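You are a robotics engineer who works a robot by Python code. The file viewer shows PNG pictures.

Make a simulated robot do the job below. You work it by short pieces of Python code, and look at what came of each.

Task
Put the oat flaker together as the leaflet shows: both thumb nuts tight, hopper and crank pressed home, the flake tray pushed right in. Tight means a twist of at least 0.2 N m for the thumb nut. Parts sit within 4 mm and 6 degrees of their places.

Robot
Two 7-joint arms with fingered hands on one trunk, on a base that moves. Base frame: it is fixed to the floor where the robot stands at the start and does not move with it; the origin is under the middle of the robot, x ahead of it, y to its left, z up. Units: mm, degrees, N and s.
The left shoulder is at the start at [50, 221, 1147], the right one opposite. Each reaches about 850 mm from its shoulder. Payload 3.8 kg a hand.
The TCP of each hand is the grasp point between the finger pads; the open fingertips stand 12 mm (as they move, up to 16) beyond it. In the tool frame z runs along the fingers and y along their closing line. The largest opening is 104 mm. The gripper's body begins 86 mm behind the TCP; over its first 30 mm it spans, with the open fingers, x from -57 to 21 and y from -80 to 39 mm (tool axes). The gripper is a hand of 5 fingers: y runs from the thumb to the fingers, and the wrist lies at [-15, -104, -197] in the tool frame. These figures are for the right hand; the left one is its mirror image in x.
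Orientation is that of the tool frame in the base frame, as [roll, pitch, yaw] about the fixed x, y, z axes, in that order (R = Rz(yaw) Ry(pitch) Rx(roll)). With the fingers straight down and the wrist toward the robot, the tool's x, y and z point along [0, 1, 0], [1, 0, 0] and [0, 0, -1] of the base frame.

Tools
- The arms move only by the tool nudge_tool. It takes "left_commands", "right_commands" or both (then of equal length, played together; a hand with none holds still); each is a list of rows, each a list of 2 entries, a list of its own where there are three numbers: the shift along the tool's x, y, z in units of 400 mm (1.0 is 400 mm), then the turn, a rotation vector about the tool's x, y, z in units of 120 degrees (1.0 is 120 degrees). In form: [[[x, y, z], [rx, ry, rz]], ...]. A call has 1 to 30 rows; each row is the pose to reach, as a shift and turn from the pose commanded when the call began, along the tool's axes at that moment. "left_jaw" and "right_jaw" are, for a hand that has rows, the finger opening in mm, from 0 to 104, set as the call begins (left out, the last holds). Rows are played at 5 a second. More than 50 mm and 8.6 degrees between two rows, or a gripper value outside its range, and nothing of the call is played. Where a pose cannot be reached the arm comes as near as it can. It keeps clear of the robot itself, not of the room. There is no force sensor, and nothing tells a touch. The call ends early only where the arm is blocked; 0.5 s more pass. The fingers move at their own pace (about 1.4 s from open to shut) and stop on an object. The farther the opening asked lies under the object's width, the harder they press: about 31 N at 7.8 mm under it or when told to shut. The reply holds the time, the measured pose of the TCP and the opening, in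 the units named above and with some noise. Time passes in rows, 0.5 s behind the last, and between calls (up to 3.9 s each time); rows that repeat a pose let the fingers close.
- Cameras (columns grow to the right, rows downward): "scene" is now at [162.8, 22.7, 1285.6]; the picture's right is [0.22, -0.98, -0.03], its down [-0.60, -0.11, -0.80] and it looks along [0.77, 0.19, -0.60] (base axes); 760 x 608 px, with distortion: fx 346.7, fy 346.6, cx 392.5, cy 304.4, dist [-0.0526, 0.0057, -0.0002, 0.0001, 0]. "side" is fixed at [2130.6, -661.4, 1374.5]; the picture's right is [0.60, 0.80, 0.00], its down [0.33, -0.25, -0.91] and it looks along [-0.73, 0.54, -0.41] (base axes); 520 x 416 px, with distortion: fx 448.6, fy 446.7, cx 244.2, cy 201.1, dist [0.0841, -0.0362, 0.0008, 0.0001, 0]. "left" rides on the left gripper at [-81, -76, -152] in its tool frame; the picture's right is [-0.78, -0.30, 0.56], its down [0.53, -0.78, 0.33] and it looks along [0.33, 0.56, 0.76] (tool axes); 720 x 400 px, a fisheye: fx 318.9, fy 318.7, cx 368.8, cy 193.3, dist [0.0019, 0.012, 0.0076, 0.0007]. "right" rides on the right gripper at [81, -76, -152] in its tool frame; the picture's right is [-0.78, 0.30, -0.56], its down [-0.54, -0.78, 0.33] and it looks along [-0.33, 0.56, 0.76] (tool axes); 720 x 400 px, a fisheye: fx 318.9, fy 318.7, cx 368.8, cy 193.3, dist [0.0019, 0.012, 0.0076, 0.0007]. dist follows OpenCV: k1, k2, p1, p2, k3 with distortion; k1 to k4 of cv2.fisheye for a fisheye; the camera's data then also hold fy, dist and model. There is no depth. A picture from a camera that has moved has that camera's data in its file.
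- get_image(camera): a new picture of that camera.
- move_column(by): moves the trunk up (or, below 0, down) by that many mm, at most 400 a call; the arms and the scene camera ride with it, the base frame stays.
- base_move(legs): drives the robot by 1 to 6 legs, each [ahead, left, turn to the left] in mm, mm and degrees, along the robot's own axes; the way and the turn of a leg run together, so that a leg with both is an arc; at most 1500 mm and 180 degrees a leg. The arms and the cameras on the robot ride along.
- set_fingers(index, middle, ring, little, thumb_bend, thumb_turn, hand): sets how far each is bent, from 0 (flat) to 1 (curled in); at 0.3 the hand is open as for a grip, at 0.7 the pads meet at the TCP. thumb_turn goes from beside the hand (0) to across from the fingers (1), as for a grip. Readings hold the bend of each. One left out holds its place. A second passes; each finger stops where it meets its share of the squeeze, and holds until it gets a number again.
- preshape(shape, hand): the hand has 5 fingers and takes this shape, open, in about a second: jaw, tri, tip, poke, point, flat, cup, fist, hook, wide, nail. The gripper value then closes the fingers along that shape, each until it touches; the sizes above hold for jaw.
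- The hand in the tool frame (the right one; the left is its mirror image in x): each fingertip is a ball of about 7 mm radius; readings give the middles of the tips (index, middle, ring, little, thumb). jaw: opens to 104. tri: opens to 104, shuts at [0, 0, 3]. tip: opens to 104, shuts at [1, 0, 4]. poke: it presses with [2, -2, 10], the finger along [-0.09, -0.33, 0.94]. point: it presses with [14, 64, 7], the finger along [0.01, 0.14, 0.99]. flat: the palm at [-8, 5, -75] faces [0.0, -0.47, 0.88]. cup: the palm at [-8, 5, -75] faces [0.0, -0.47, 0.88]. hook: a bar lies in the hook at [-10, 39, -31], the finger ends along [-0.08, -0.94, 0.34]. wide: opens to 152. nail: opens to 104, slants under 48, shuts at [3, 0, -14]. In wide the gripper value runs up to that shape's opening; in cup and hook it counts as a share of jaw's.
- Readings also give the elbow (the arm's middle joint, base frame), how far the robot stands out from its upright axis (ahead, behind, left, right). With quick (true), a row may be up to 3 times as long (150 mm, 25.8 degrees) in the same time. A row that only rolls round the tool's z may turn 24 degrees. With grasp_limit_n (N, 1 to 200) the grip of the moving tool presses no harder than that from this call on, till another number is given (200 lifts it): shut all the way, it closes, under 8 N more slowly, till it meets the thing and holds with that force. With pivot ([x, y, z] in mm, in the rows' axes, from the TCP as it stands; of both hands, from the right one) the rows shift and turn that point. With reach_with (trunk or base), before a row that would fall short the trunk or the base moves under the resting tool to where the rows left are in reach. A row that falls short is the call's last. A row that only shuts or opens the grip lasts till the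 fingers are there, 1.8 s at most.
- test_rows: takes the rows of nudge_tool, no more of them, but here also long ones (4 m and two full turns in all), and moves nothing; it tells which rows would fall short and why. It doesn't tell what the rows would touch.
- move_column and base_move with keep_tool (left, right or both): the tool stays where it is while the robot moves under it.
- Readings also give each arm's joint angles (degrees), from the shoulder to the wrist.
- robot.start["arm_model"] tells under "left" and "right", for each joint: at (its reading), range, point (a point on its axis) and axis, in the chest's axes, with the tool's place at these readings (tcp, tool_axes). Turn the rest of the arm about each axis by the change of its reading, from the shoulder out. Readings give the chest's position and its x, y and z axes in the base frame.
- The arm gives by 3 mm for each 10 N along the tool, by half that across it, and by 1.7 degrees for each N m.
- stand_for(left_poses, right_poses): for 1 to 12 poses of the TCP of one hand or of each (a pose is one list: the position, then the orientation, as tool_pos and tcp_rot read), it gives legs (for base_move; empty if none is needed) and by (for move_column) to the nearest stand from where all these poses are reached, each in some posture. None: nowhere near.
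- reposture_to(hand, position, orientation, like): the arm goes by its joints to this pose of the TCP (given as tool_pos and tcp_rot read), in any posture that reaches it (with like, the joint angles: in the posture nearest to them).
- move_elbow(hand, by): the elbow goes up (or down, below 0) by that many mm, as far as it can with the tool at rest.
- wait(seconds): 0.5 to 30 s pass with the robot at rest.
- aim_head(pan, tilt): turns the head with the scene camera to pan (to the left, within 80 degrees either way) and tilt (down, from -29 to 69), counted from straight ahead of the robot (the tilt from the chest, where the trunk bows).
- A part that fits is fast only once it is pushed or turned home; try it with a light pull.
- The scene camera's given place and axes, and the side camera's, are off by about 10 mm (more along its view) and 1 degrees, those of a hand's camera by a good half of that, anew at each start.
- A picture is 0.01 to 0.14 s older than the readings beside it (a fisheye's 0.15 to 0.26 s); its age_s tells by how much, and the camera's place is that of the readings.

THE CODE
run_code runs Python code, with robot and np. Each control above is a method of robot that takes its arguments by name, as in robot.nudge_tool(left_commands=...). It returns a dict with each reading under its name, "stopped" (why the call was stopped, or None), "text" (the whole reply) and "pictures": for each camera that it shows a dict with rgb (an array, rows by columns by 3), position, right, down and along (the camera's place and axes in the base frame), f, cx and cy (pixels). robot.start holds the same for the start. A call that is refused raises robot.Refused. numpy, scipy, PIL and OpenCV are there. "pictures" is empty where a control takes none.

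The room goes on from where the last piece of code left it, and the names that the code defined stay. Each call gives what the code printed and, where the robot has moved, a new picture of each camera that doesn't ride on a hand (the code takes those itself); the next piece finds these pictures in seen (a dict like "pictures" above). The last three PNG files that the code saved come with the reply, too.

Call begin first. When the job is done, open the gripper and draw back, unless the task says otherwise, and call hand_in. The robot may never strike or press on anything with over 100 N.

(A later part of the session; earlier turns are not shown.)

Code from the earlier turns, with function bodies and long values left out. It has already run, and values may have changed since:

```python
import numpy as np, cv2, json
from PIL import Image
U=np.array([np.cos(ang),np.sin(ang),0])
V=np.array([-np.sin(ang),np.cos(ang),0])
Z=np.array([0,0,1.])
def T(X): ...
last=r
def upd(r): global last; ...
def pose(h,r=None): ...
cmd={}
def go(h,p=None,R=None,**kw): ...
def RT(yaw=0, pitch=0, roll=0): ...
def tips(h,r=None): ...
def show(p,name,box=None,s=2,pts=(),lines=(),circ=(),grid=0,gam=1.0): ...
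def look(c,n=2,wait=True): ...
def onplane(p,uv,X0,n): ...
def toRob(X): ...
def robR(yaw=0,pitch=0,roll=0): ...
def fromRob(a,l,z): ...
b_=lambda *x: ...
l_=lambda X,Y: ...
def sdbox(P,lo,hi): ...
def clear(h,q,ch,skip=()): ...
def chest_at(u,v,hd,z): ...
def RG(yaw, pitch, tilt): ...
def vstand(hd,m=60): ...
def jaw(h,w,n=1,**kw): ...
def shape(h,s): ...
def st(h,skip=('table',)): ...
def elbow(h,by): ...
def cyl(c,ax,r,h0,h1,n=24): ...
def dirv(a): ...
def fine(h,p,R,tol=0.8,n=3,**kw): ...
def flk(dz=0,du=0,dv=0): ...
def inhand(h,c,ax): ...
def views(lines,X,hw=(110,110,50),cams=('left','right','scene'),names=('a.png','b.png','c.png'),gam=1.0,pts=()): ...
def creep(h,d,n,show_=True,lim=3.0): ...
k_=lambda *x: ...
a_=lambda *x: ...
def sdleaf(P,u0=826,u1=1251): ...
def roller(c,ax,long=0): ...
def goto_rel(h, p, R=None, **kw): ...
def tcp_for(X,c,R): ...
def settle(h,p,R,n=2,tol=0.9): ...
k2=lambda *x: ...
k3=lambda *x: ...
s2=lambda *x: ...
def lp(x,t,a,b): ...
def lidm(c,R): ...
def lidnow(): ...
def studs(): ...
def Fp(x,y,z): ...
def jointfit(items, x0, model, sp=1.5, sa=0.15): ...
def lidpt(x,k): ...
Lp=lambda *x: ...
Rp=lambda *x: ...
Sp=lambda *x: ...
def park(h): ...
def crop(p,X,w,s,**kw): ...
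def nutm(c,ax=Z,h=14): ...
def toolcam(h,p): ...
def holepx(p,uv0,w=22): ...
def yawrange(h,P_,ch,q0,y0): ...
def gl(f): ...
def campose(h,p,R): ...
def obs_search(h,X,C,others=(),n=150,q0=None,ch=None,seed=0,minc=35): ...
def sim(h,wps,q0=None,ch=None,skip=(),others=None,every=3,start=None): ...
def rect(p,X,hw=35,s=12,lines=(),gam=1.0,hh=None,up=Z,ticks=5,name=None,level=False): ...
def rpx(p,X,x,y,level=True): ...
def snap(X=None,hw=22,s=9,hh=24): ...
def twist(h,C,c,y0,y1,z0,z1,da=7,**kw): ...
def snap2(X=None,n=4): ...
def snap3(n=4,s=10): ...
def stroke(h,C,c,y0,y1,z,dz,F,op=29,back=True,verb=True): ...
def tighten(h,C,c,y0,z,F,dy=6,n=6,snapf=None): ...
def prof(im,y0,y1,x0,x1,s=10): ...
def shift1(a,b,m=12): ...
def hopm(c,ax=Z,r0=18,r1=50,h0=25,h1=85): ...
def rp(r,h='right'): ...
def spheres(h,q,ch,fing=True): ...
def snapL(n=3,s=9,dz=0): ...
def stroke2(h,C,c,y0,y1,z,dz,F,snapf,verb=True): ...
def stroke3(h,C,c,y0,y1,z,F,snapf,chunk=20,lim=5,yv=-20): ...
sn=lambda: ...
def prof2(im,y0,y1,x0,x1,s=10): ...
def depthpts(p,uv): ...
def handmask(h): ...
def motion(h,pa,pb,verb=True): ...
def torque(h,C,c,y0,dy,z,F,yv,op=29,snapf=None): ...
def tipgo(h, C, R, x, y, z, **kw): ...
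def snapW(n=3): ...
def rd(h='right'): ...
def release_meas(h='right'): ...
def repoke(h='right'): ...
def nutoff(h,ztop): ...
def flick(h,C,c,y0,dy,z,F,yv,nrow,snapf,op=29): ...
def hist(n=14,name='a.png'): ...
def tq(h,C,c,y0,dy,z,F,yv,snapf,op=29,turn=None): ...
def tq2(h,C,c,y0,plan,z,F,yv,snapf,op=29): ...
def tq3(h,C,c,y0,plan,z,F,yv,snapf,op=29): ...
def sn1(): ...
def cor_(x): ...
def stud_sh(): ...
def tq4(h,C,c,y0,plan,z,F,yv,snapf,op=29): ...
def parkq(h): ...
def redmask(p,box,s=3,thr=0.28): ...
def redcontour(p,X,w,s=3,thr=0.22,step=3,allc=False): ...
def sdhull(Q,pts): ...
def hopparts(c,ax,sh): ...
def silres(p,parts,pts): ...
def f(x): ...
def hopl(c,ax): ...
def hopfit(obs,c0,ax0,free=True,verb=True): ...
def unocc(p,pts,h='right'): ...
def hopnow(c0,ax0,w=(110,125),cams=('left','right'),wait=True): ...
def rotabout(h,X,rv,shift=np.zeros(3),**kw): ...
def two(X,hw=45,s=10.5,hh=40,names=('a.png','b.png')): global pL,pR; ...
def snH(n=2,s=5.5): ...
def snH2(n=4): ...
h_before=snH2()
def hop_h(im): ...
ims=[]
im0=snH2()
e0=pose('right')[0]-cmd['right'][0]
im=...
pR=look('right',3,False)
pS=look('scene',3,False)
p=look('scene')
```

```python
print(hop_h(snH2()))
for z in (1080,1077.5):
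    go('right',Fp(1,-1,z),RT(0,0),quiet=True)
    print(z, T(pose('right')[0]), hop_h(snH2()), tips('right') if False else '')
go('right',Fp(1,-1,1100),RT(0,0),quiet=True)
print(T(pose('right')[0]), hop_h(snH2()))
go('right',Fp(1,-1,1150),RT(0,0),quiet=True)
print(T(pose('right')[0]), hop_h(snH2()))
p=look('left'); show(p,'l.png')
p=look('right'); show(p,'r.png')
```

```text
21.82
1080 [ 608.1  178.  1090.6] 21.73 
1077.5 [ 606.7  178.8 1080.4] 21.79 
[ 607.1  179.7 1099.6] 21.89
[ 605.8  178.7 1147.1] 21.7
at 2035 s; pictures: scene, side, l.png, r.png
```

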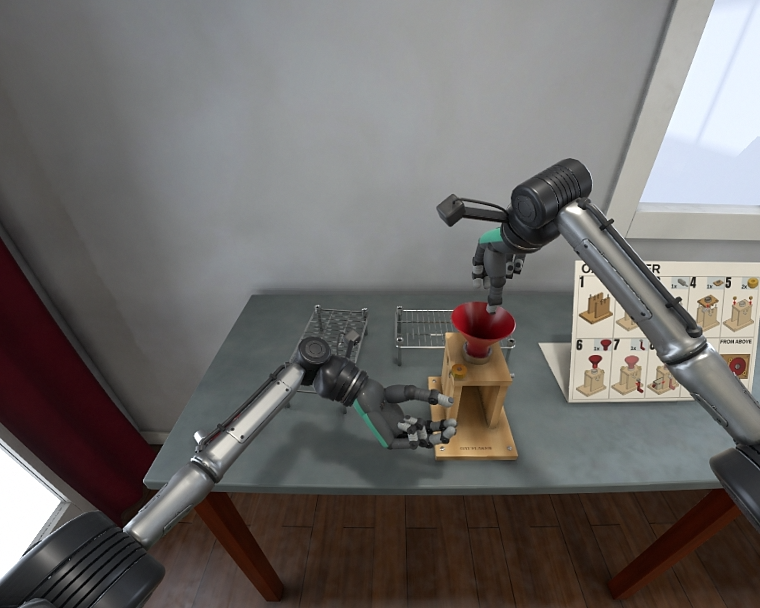

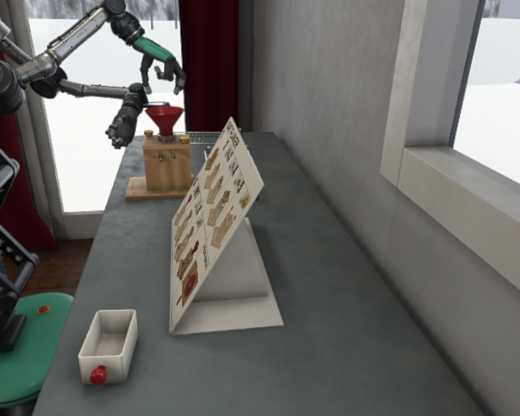

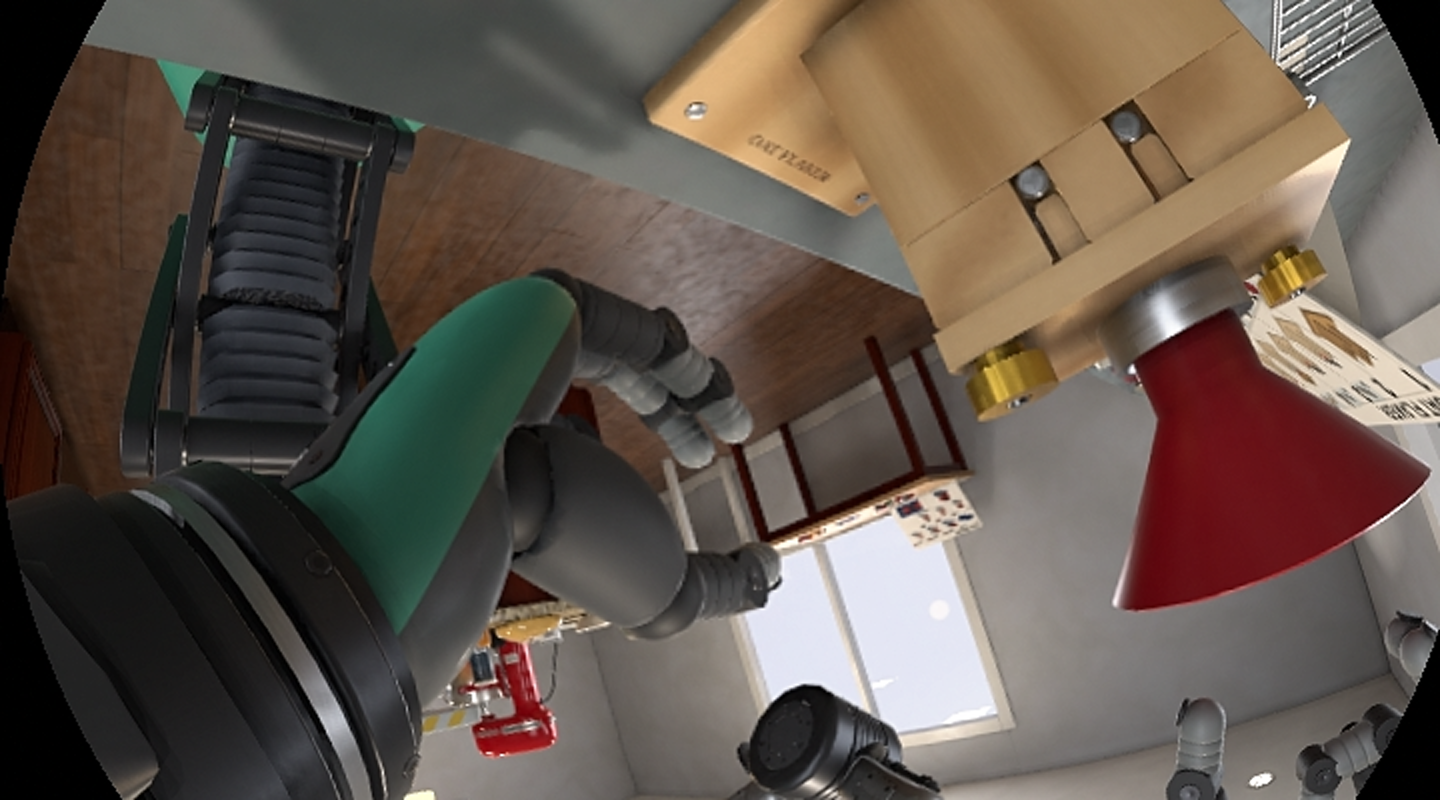

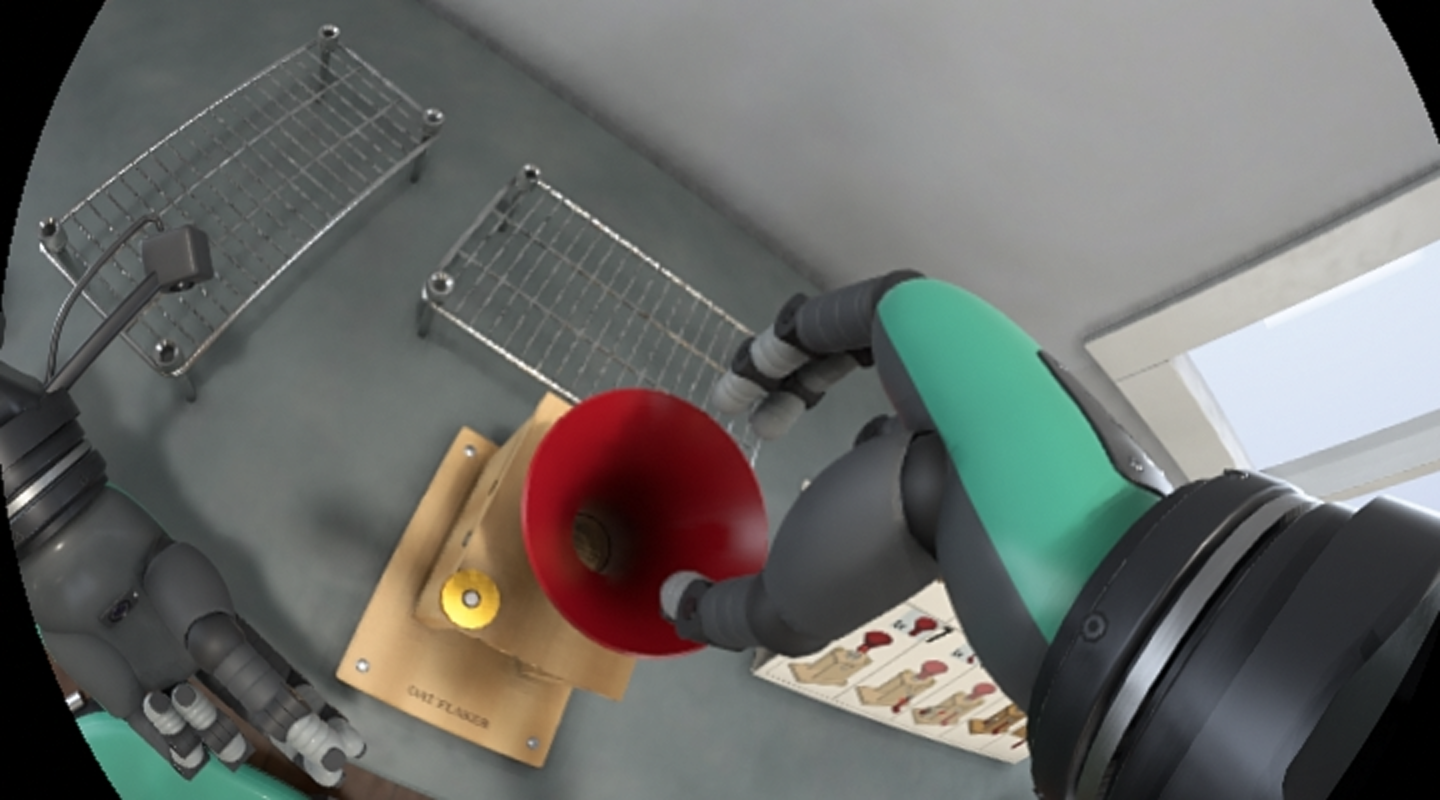

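```python
go('right',Fp(1,-1,1165),RT(0,0),quiet=True)
r=robot.preshape(shape='wide',hand='right'); upd(r)
print(r['text'][:1500])
def tiptool(h):
    p,R=pose(h)
    return (np.array(tips(h))-p)@R
print(tips('right'))
```

```text
time_s: 2036.7
left_tool_pos: [892.2, -194.2, 1019.0]
left_tcp_rot: [-78.1, -8.5, -133.5]
left_opening: 34.5
left_shape: tri
left_bend: [0.57, 0.57, 0.95, 0.96, 0.57, 1.0]
left_fingertips: [[-8.0, 23.5, 4.3], [9.1, 23.6, 3.4], [25.5, -6.7, -55.3], [36.2, -9.4, -62.3], [-0.1, -25.1, 3.2]]
left_joint angles: [37.8, 11.2, -37.4, 63.3, 94.3, -83.3, 102.2]
left_elbow: [474.3, -251.4, 1110.9]
right_tool_pos: [1018.8, -105.8, 1164.2]
right_tcp_rot: [179.9, 0.1, 151.0]
right_opening: 150.1
right_shape: wide
right_bend: [0.15, 0.17, 0.2, 0.11, 0.0, 1.0]
right_fingertips: [[6.4, 81.9, -12.9], [-11.1, 81.9, -12.8], [-27.8, 74.9, -12.2], [-45.8, 69.9, -28.9], [-2.1, -82.7, -12.5]]
right_joint angles: [56.9, 24.3, -35.1, 90.2, 30.1, -92.9, 32.1]
right_elbow: [1011.2, -487.6, 1195.1]
trunk travel left (down, up): [-396.0, 61.0]
robot x, y, heading: [604.0, -558.2, 61.6]
stands out: [690.0, 364.0, 343.0, 403.0]
chest position: [591.4, -582.5, 1326.7]
chest axes: [[0.4742, 0.8803, -0.0108], [-0.8804, 0.4743, 0.0], [0.0052, 0.0095, 0.9999]]
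head pan, tilt: [0.0, 35.0]
[[1052.9  -31.1 1177.2]
 [1068.2  -39.6 1177.2]
 [1079.4  -53.8 1176.6]
 [1092.7  -66.9 1193.3]
 [ 980.5 -179.2 1176.6]]
at 2037 s; pictures: scene, side
```

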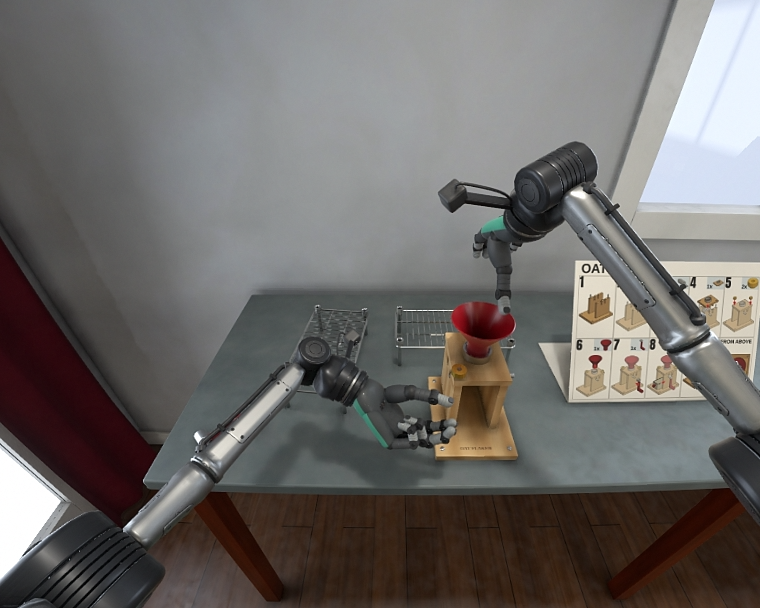

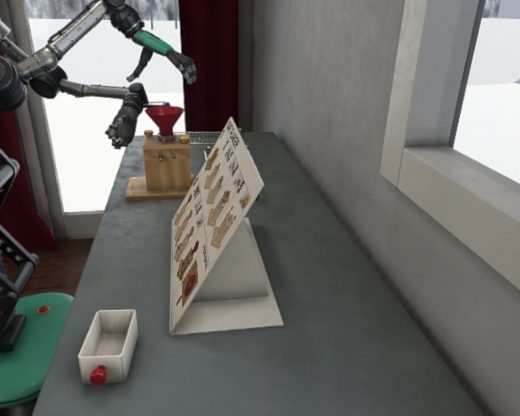

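```python
for w in (130,112):
    jaw('right',w,n=3)
    print(w,last['right_opening'],last['right_bend'],last['right_fingertips'])
p=look('left'); show(p,'l.png')
p=look('right'); show(p,'r.png')
show(look('side'),'s.png',box=(110,10,230,160),s=8)
```

```text
130 128.3 [0.23, 0.23, 0.21, 0.13, 0.0, 1.0] [[6.8, 71.4, -5.3], [-11.0, 72.6, -3.8], [-27.0, 72.4, -8.1], [-43.0, 68.7, -28.1], [0.3, -70.6, -5.3]]
112 113.8 [0.29, 0.28, 0.28, 0.26, 0.38, 0.97] [[5.4, 62.8, -0.6], [-10.9, 63.4, 1.8], [-26.8, 63.1, -2.2], [-42.2, 60.2, -20.4], [0.0, -63.2, -1.2]]
at 2041 s; pictures: scene, side, l.png, r.png, s.png
```

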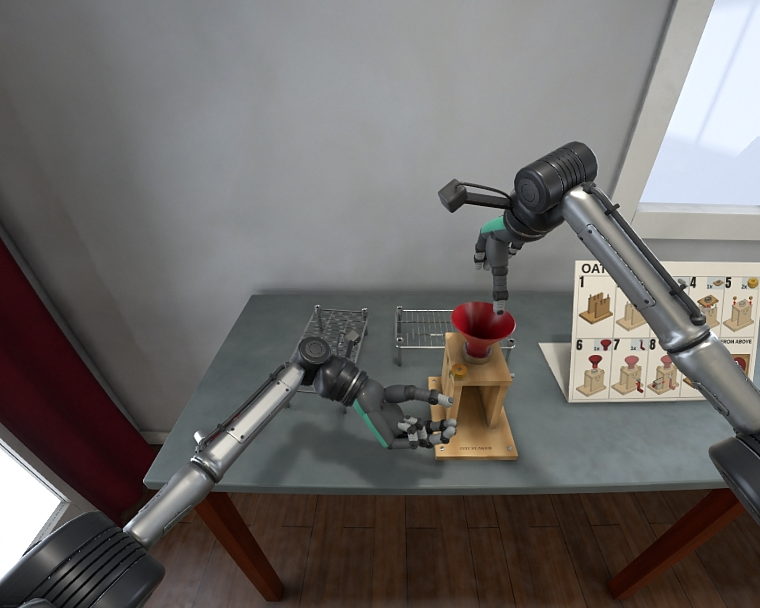

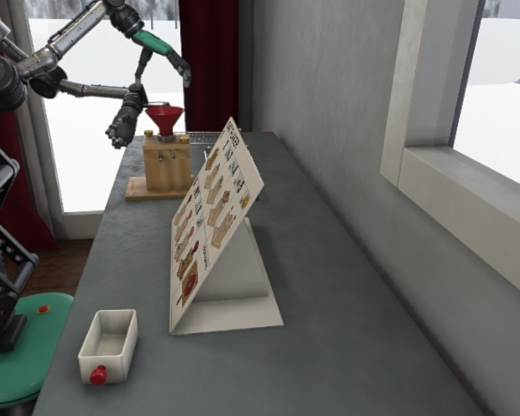

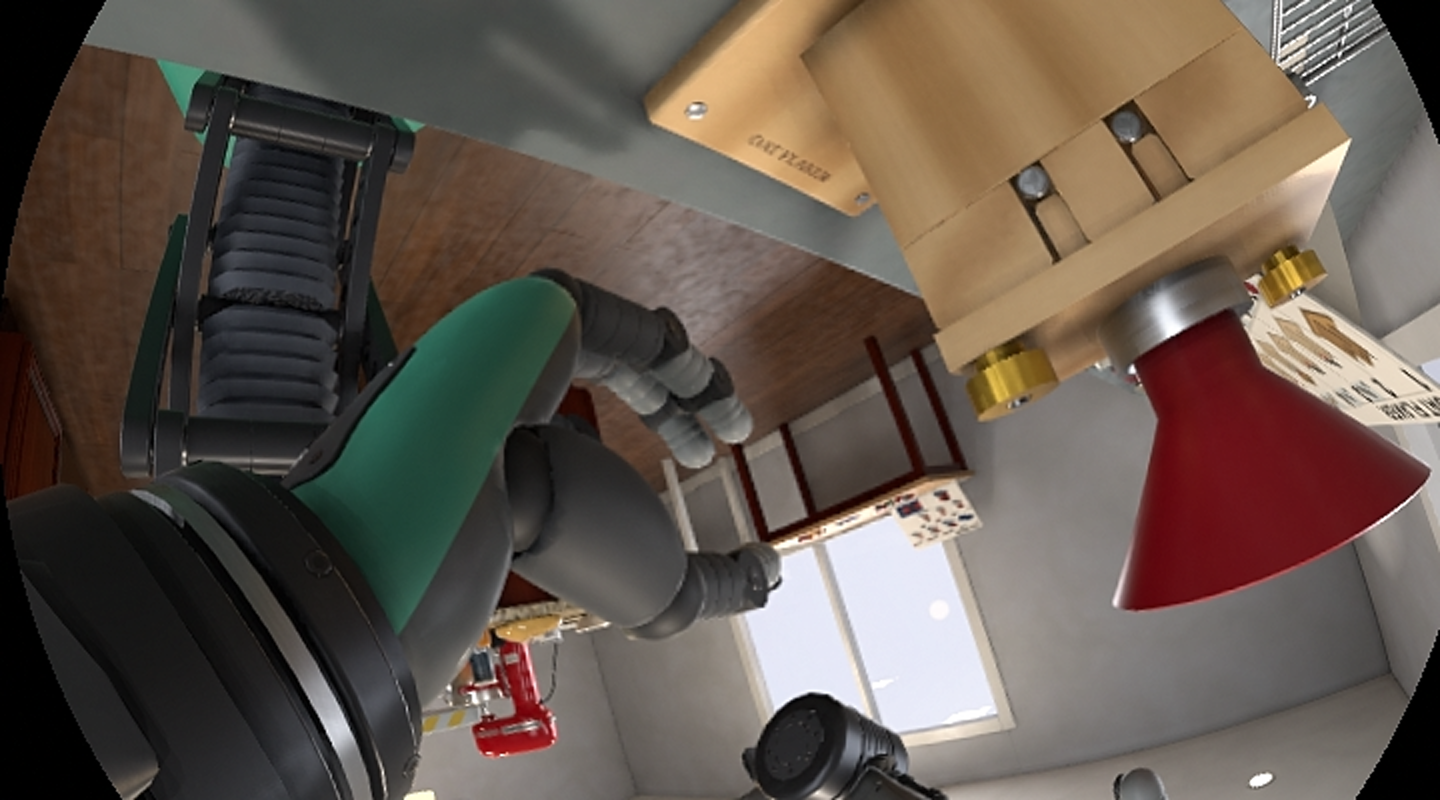

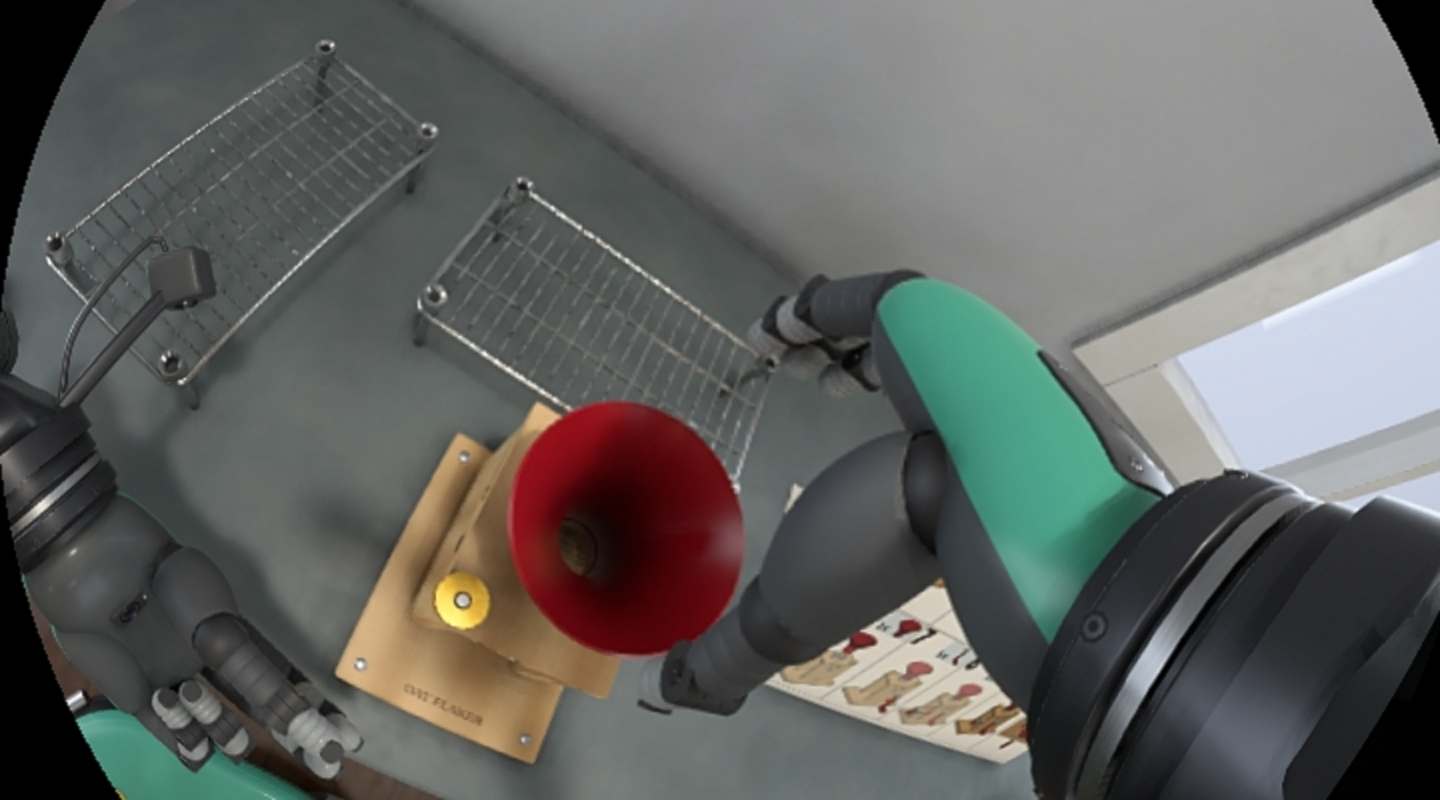

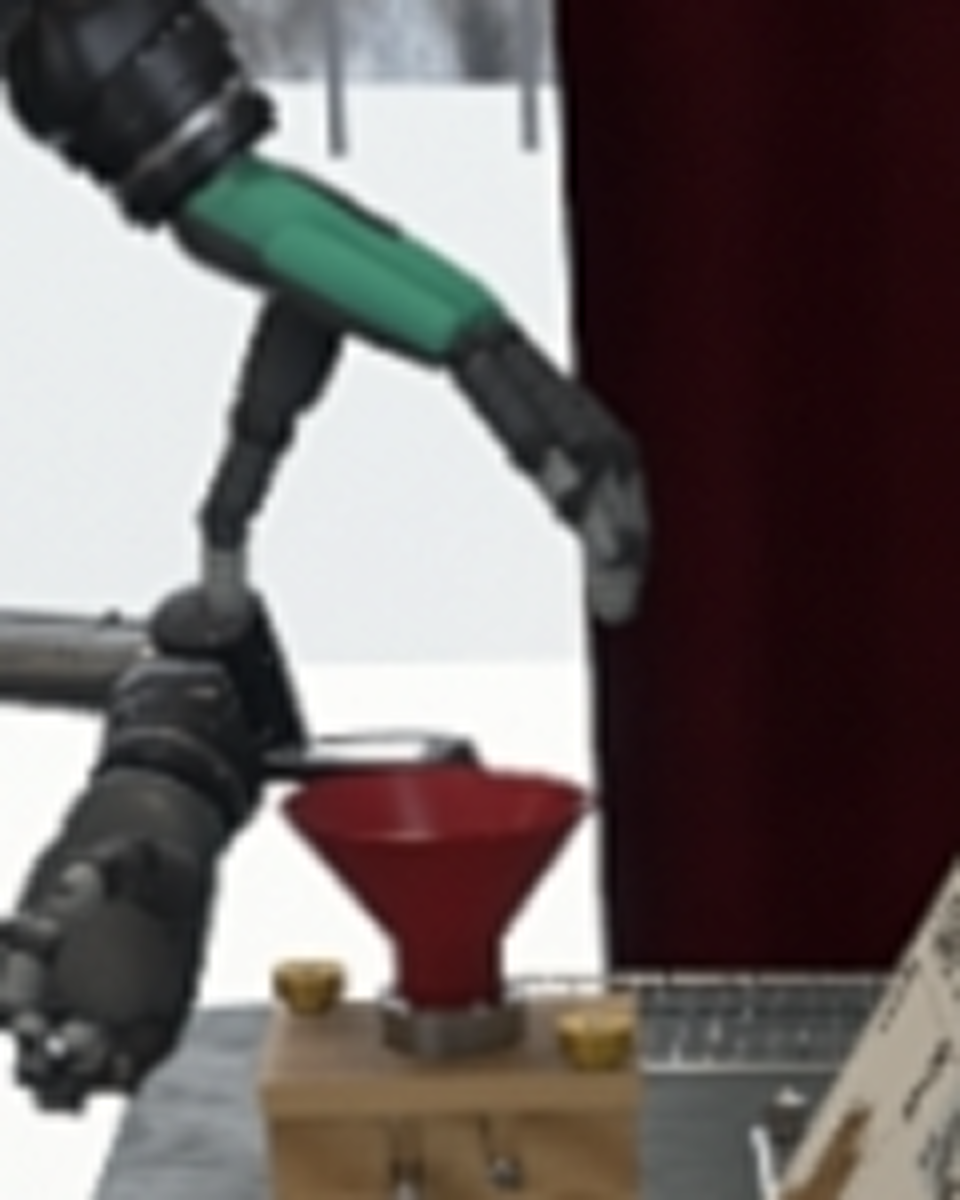

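```python
jaw('right',130,n=2)
go('right',Fp(-4,0,1110),RT(0,0),quiet=True)
go('right',Fp(-4,0,1086),RT(0,0),step=8,quiet=True)
print(T(pose('right')[0]),hop_h(snH2()))
p=look('right'); show(p,'r0.png')
jaw('right',90,n=8,grasp_limit_n=6)
print(last['right_opening'],last['right_bend'],last['right_fingertips'],T(pose('right')[0]),hop_h(snH2()))
pa=look('right'); show(pa,'r.png')
p=look('left'); show(p,'l.png')
```

```text
[ 606.2  181.2 1084. ] 21.69
109.8 [0.29, 0.3, 0.33, 0.34, 0.38, 0.97] [[6.5, 61.5, 2.7], [-11.7, 60.4, 1.6], [-26.4, 55.8, 0.0], [-42.8, 53.7, -17.6], [-0.1, -58.7, 1.4]] [ 604.8  179.6 1083.9] 21.74
at 2050 s; pictures: scene, side, r0.png, r.png, l.png
```

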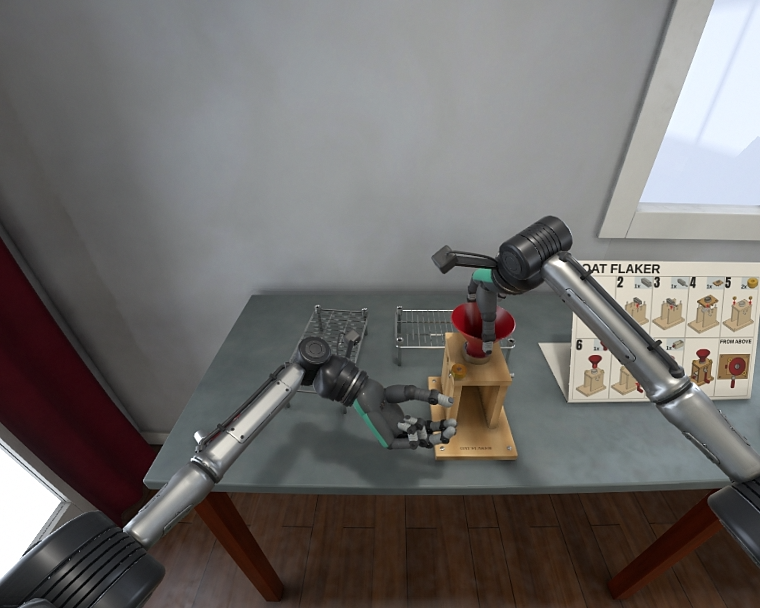

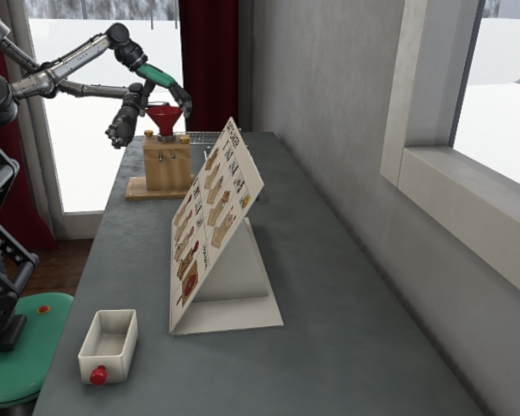

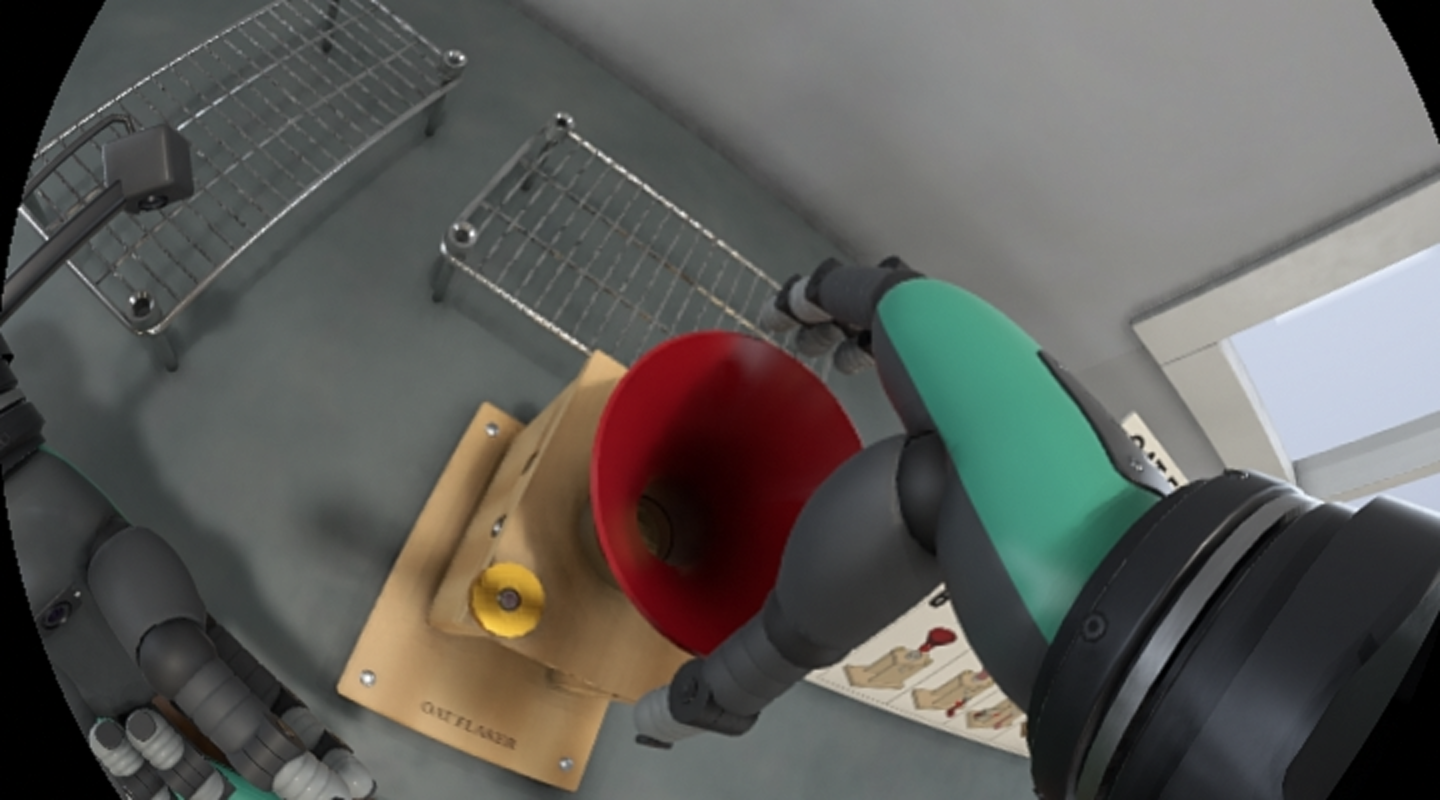

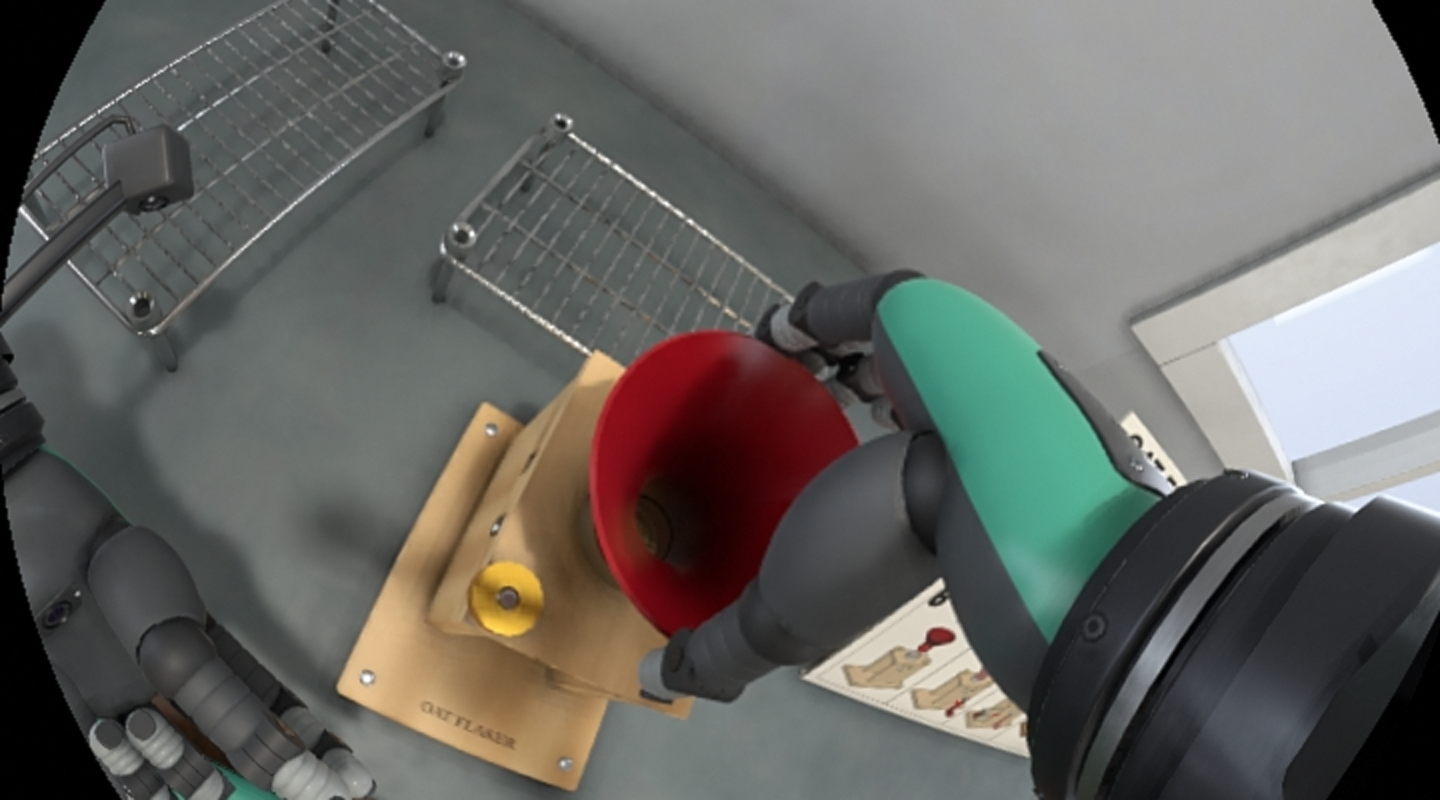

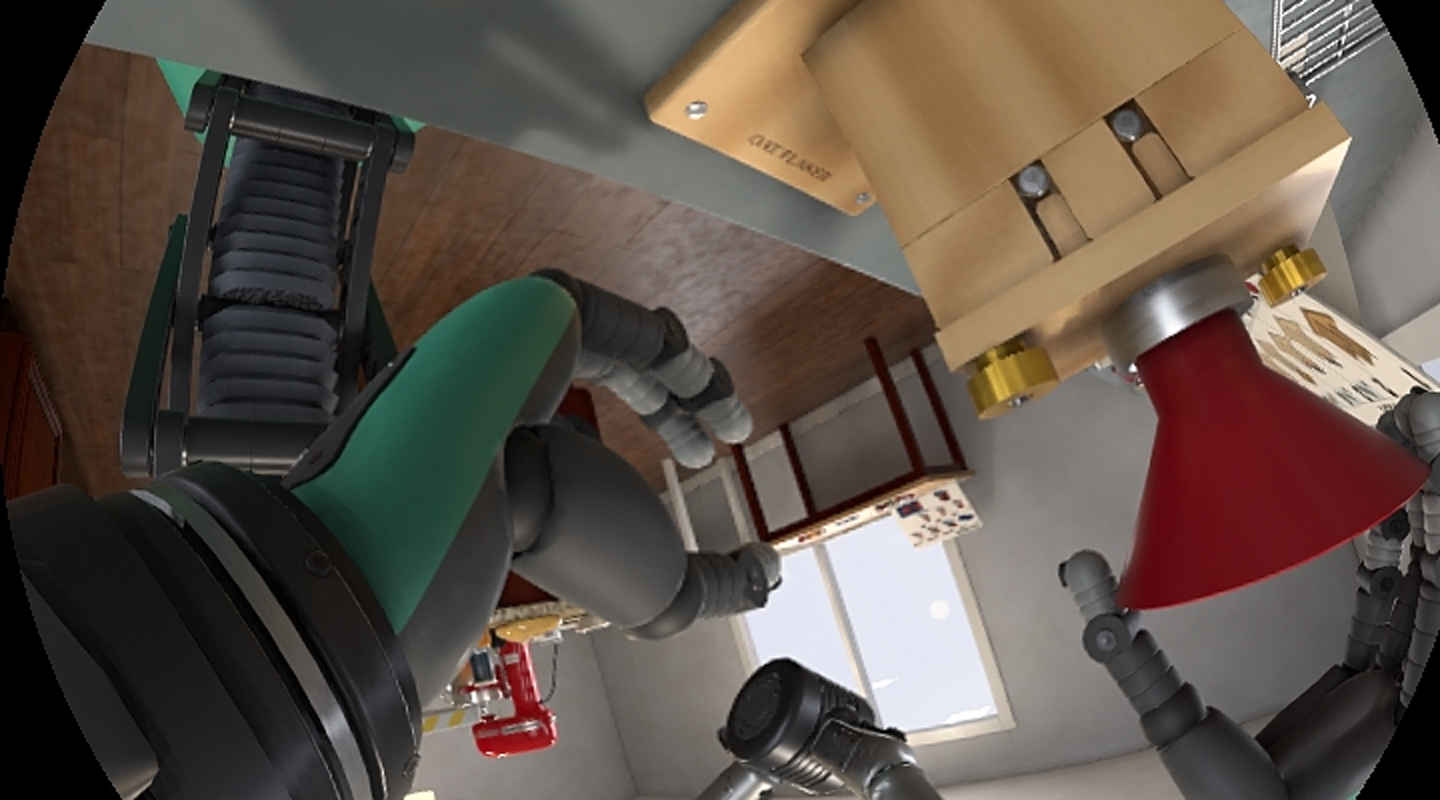

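```python
for z in (1088,1090,1092):
    go('right',Fp(-4,0,z),RT(0,0),quiet=True)
    pb=look('right')
    print(z,T(pose('right')[0]),last['right_opening'],hop_h(snH2()))
    try: motion('right',pa,pb)
    except Exception as e: print(e)
p=look('left'); show(p,'l.png')
show(pb,'r.png')
```

```text
1088 [ 603.9  180.7 1087.6] 110.3 23.22
  move of hand (tool axes) mm [0.05, 0.65, -1.77] deg [0.105, 0.199, 0.034] n 222 med res 0.54
1090 [ 605.5  180.9 1088.9] 110.3 24.63
  move of hand (tool axes) mm [0.45, 0.5, -4.27] deg [0.207, -0.014, 0.063] n 213 med res 0.55
1092 [ 602.7  181.6 1091.3] 97.5 24.95
  move of hand (tool axes) mm [1.71, 1.43, -6.8] deg [-0.074, -0.009, 0.022] n 213 med res 0.70
at 2056 s; pictures: scene, side, l.png, r.png
```

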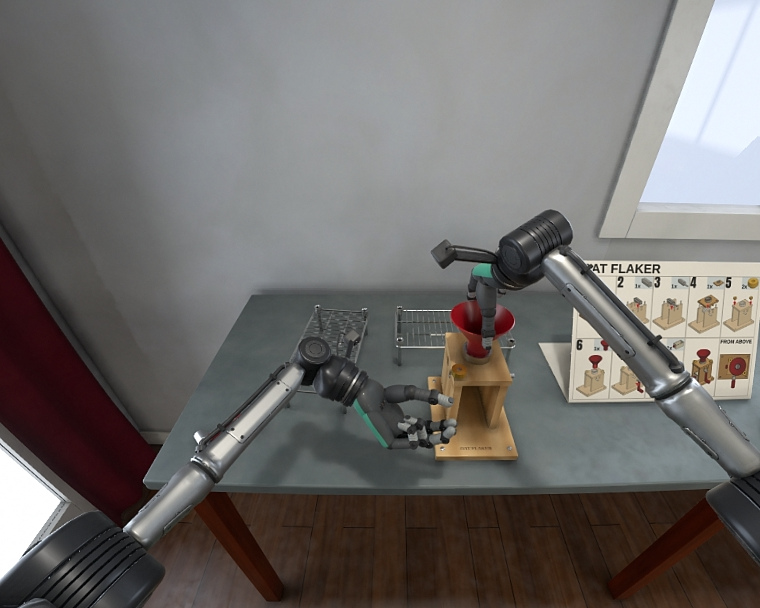

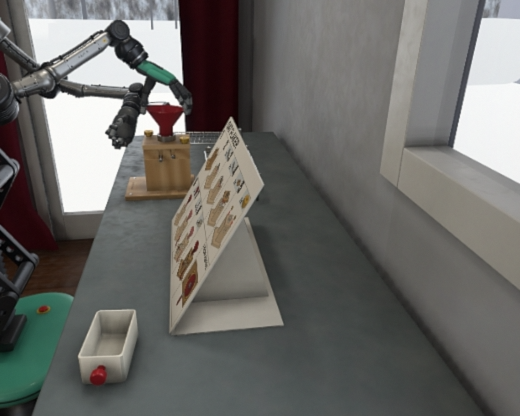

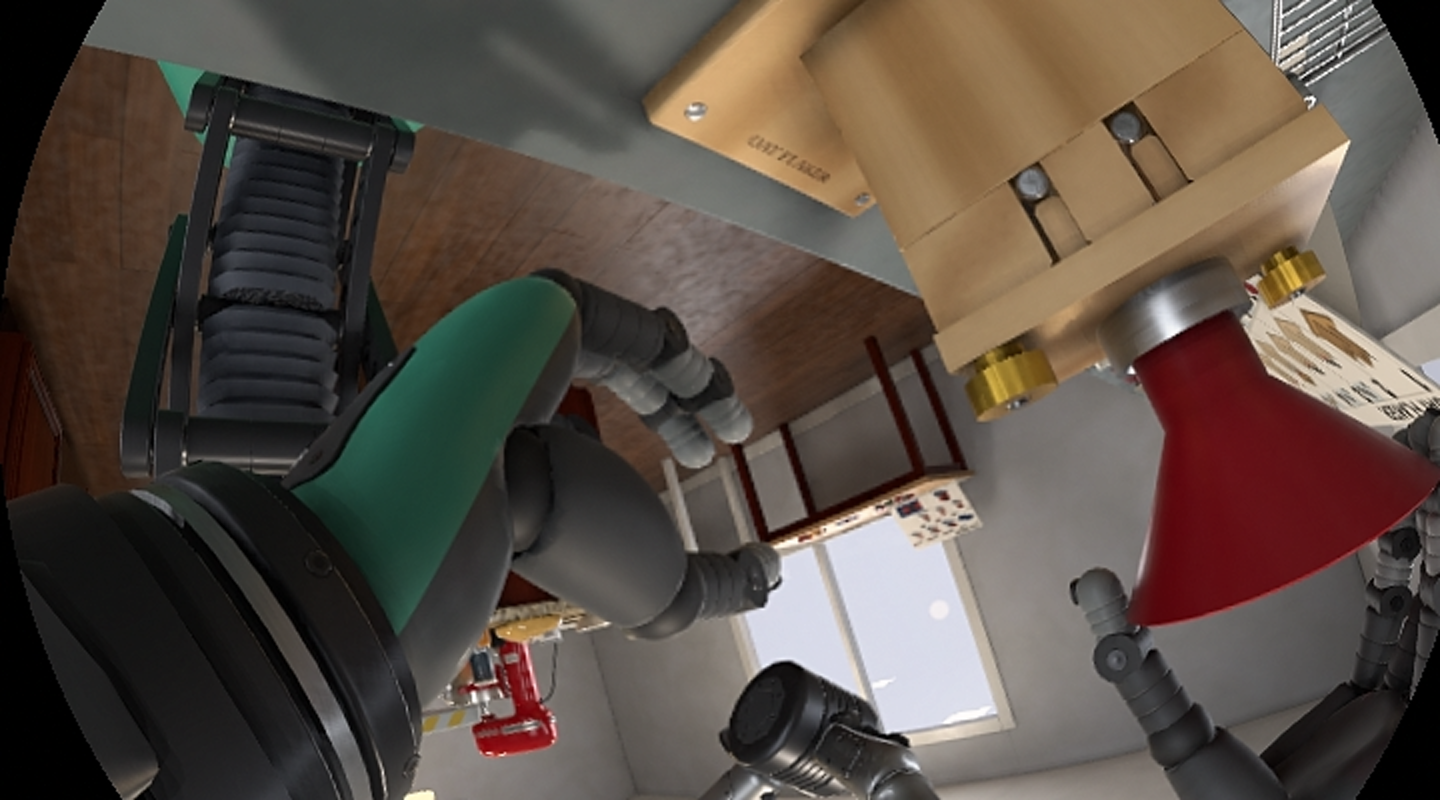

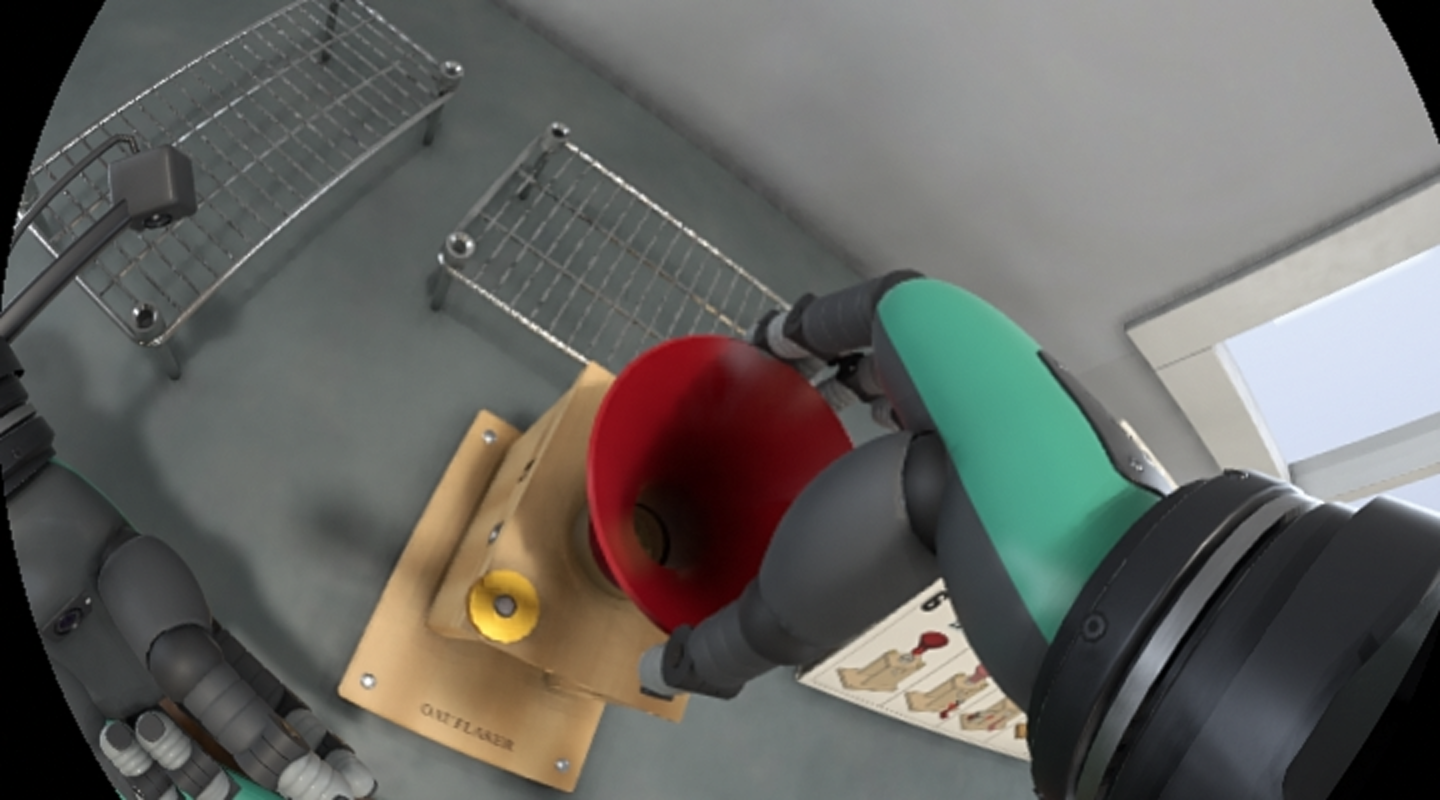

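```python
for z in (1088,1085):
    go('right',Fp(-4,0,z),RT(0,0),quiet=True)
    print(z,T(pose('right')[0]),last['right_opening'],hop_h(snH2()))
jaw('right',130,n=4)
print(hop_h(snH2()))
go('right',Fp(-4,0,1150),RT(0,0),quiet=True)
print(hop_h(snH2()))
im=snH2(); 
from PIL import Image
print(type(im), getattr(im,'shape',None))
p=look('left',n=4); rect(p,Fp(0,0,1035),hw=60,hh=60,s=9,name='l.png')
p=look('right',n=4); rect(p,Fp(0,0,1011),hw=45,hh=45,s=11,name='r.png',gam=0.5)
```

```text
1088 [ 604.1  182.8 1088. ] 97.5 22.16
1085 [ 604.6  181.7 1087.8] 97.8 21.7
21.69
21.7
<class 'numpy.ndarray'> (624, 864, 3)
at 2064 s; pictures: scene, side, l.png, r.png
```

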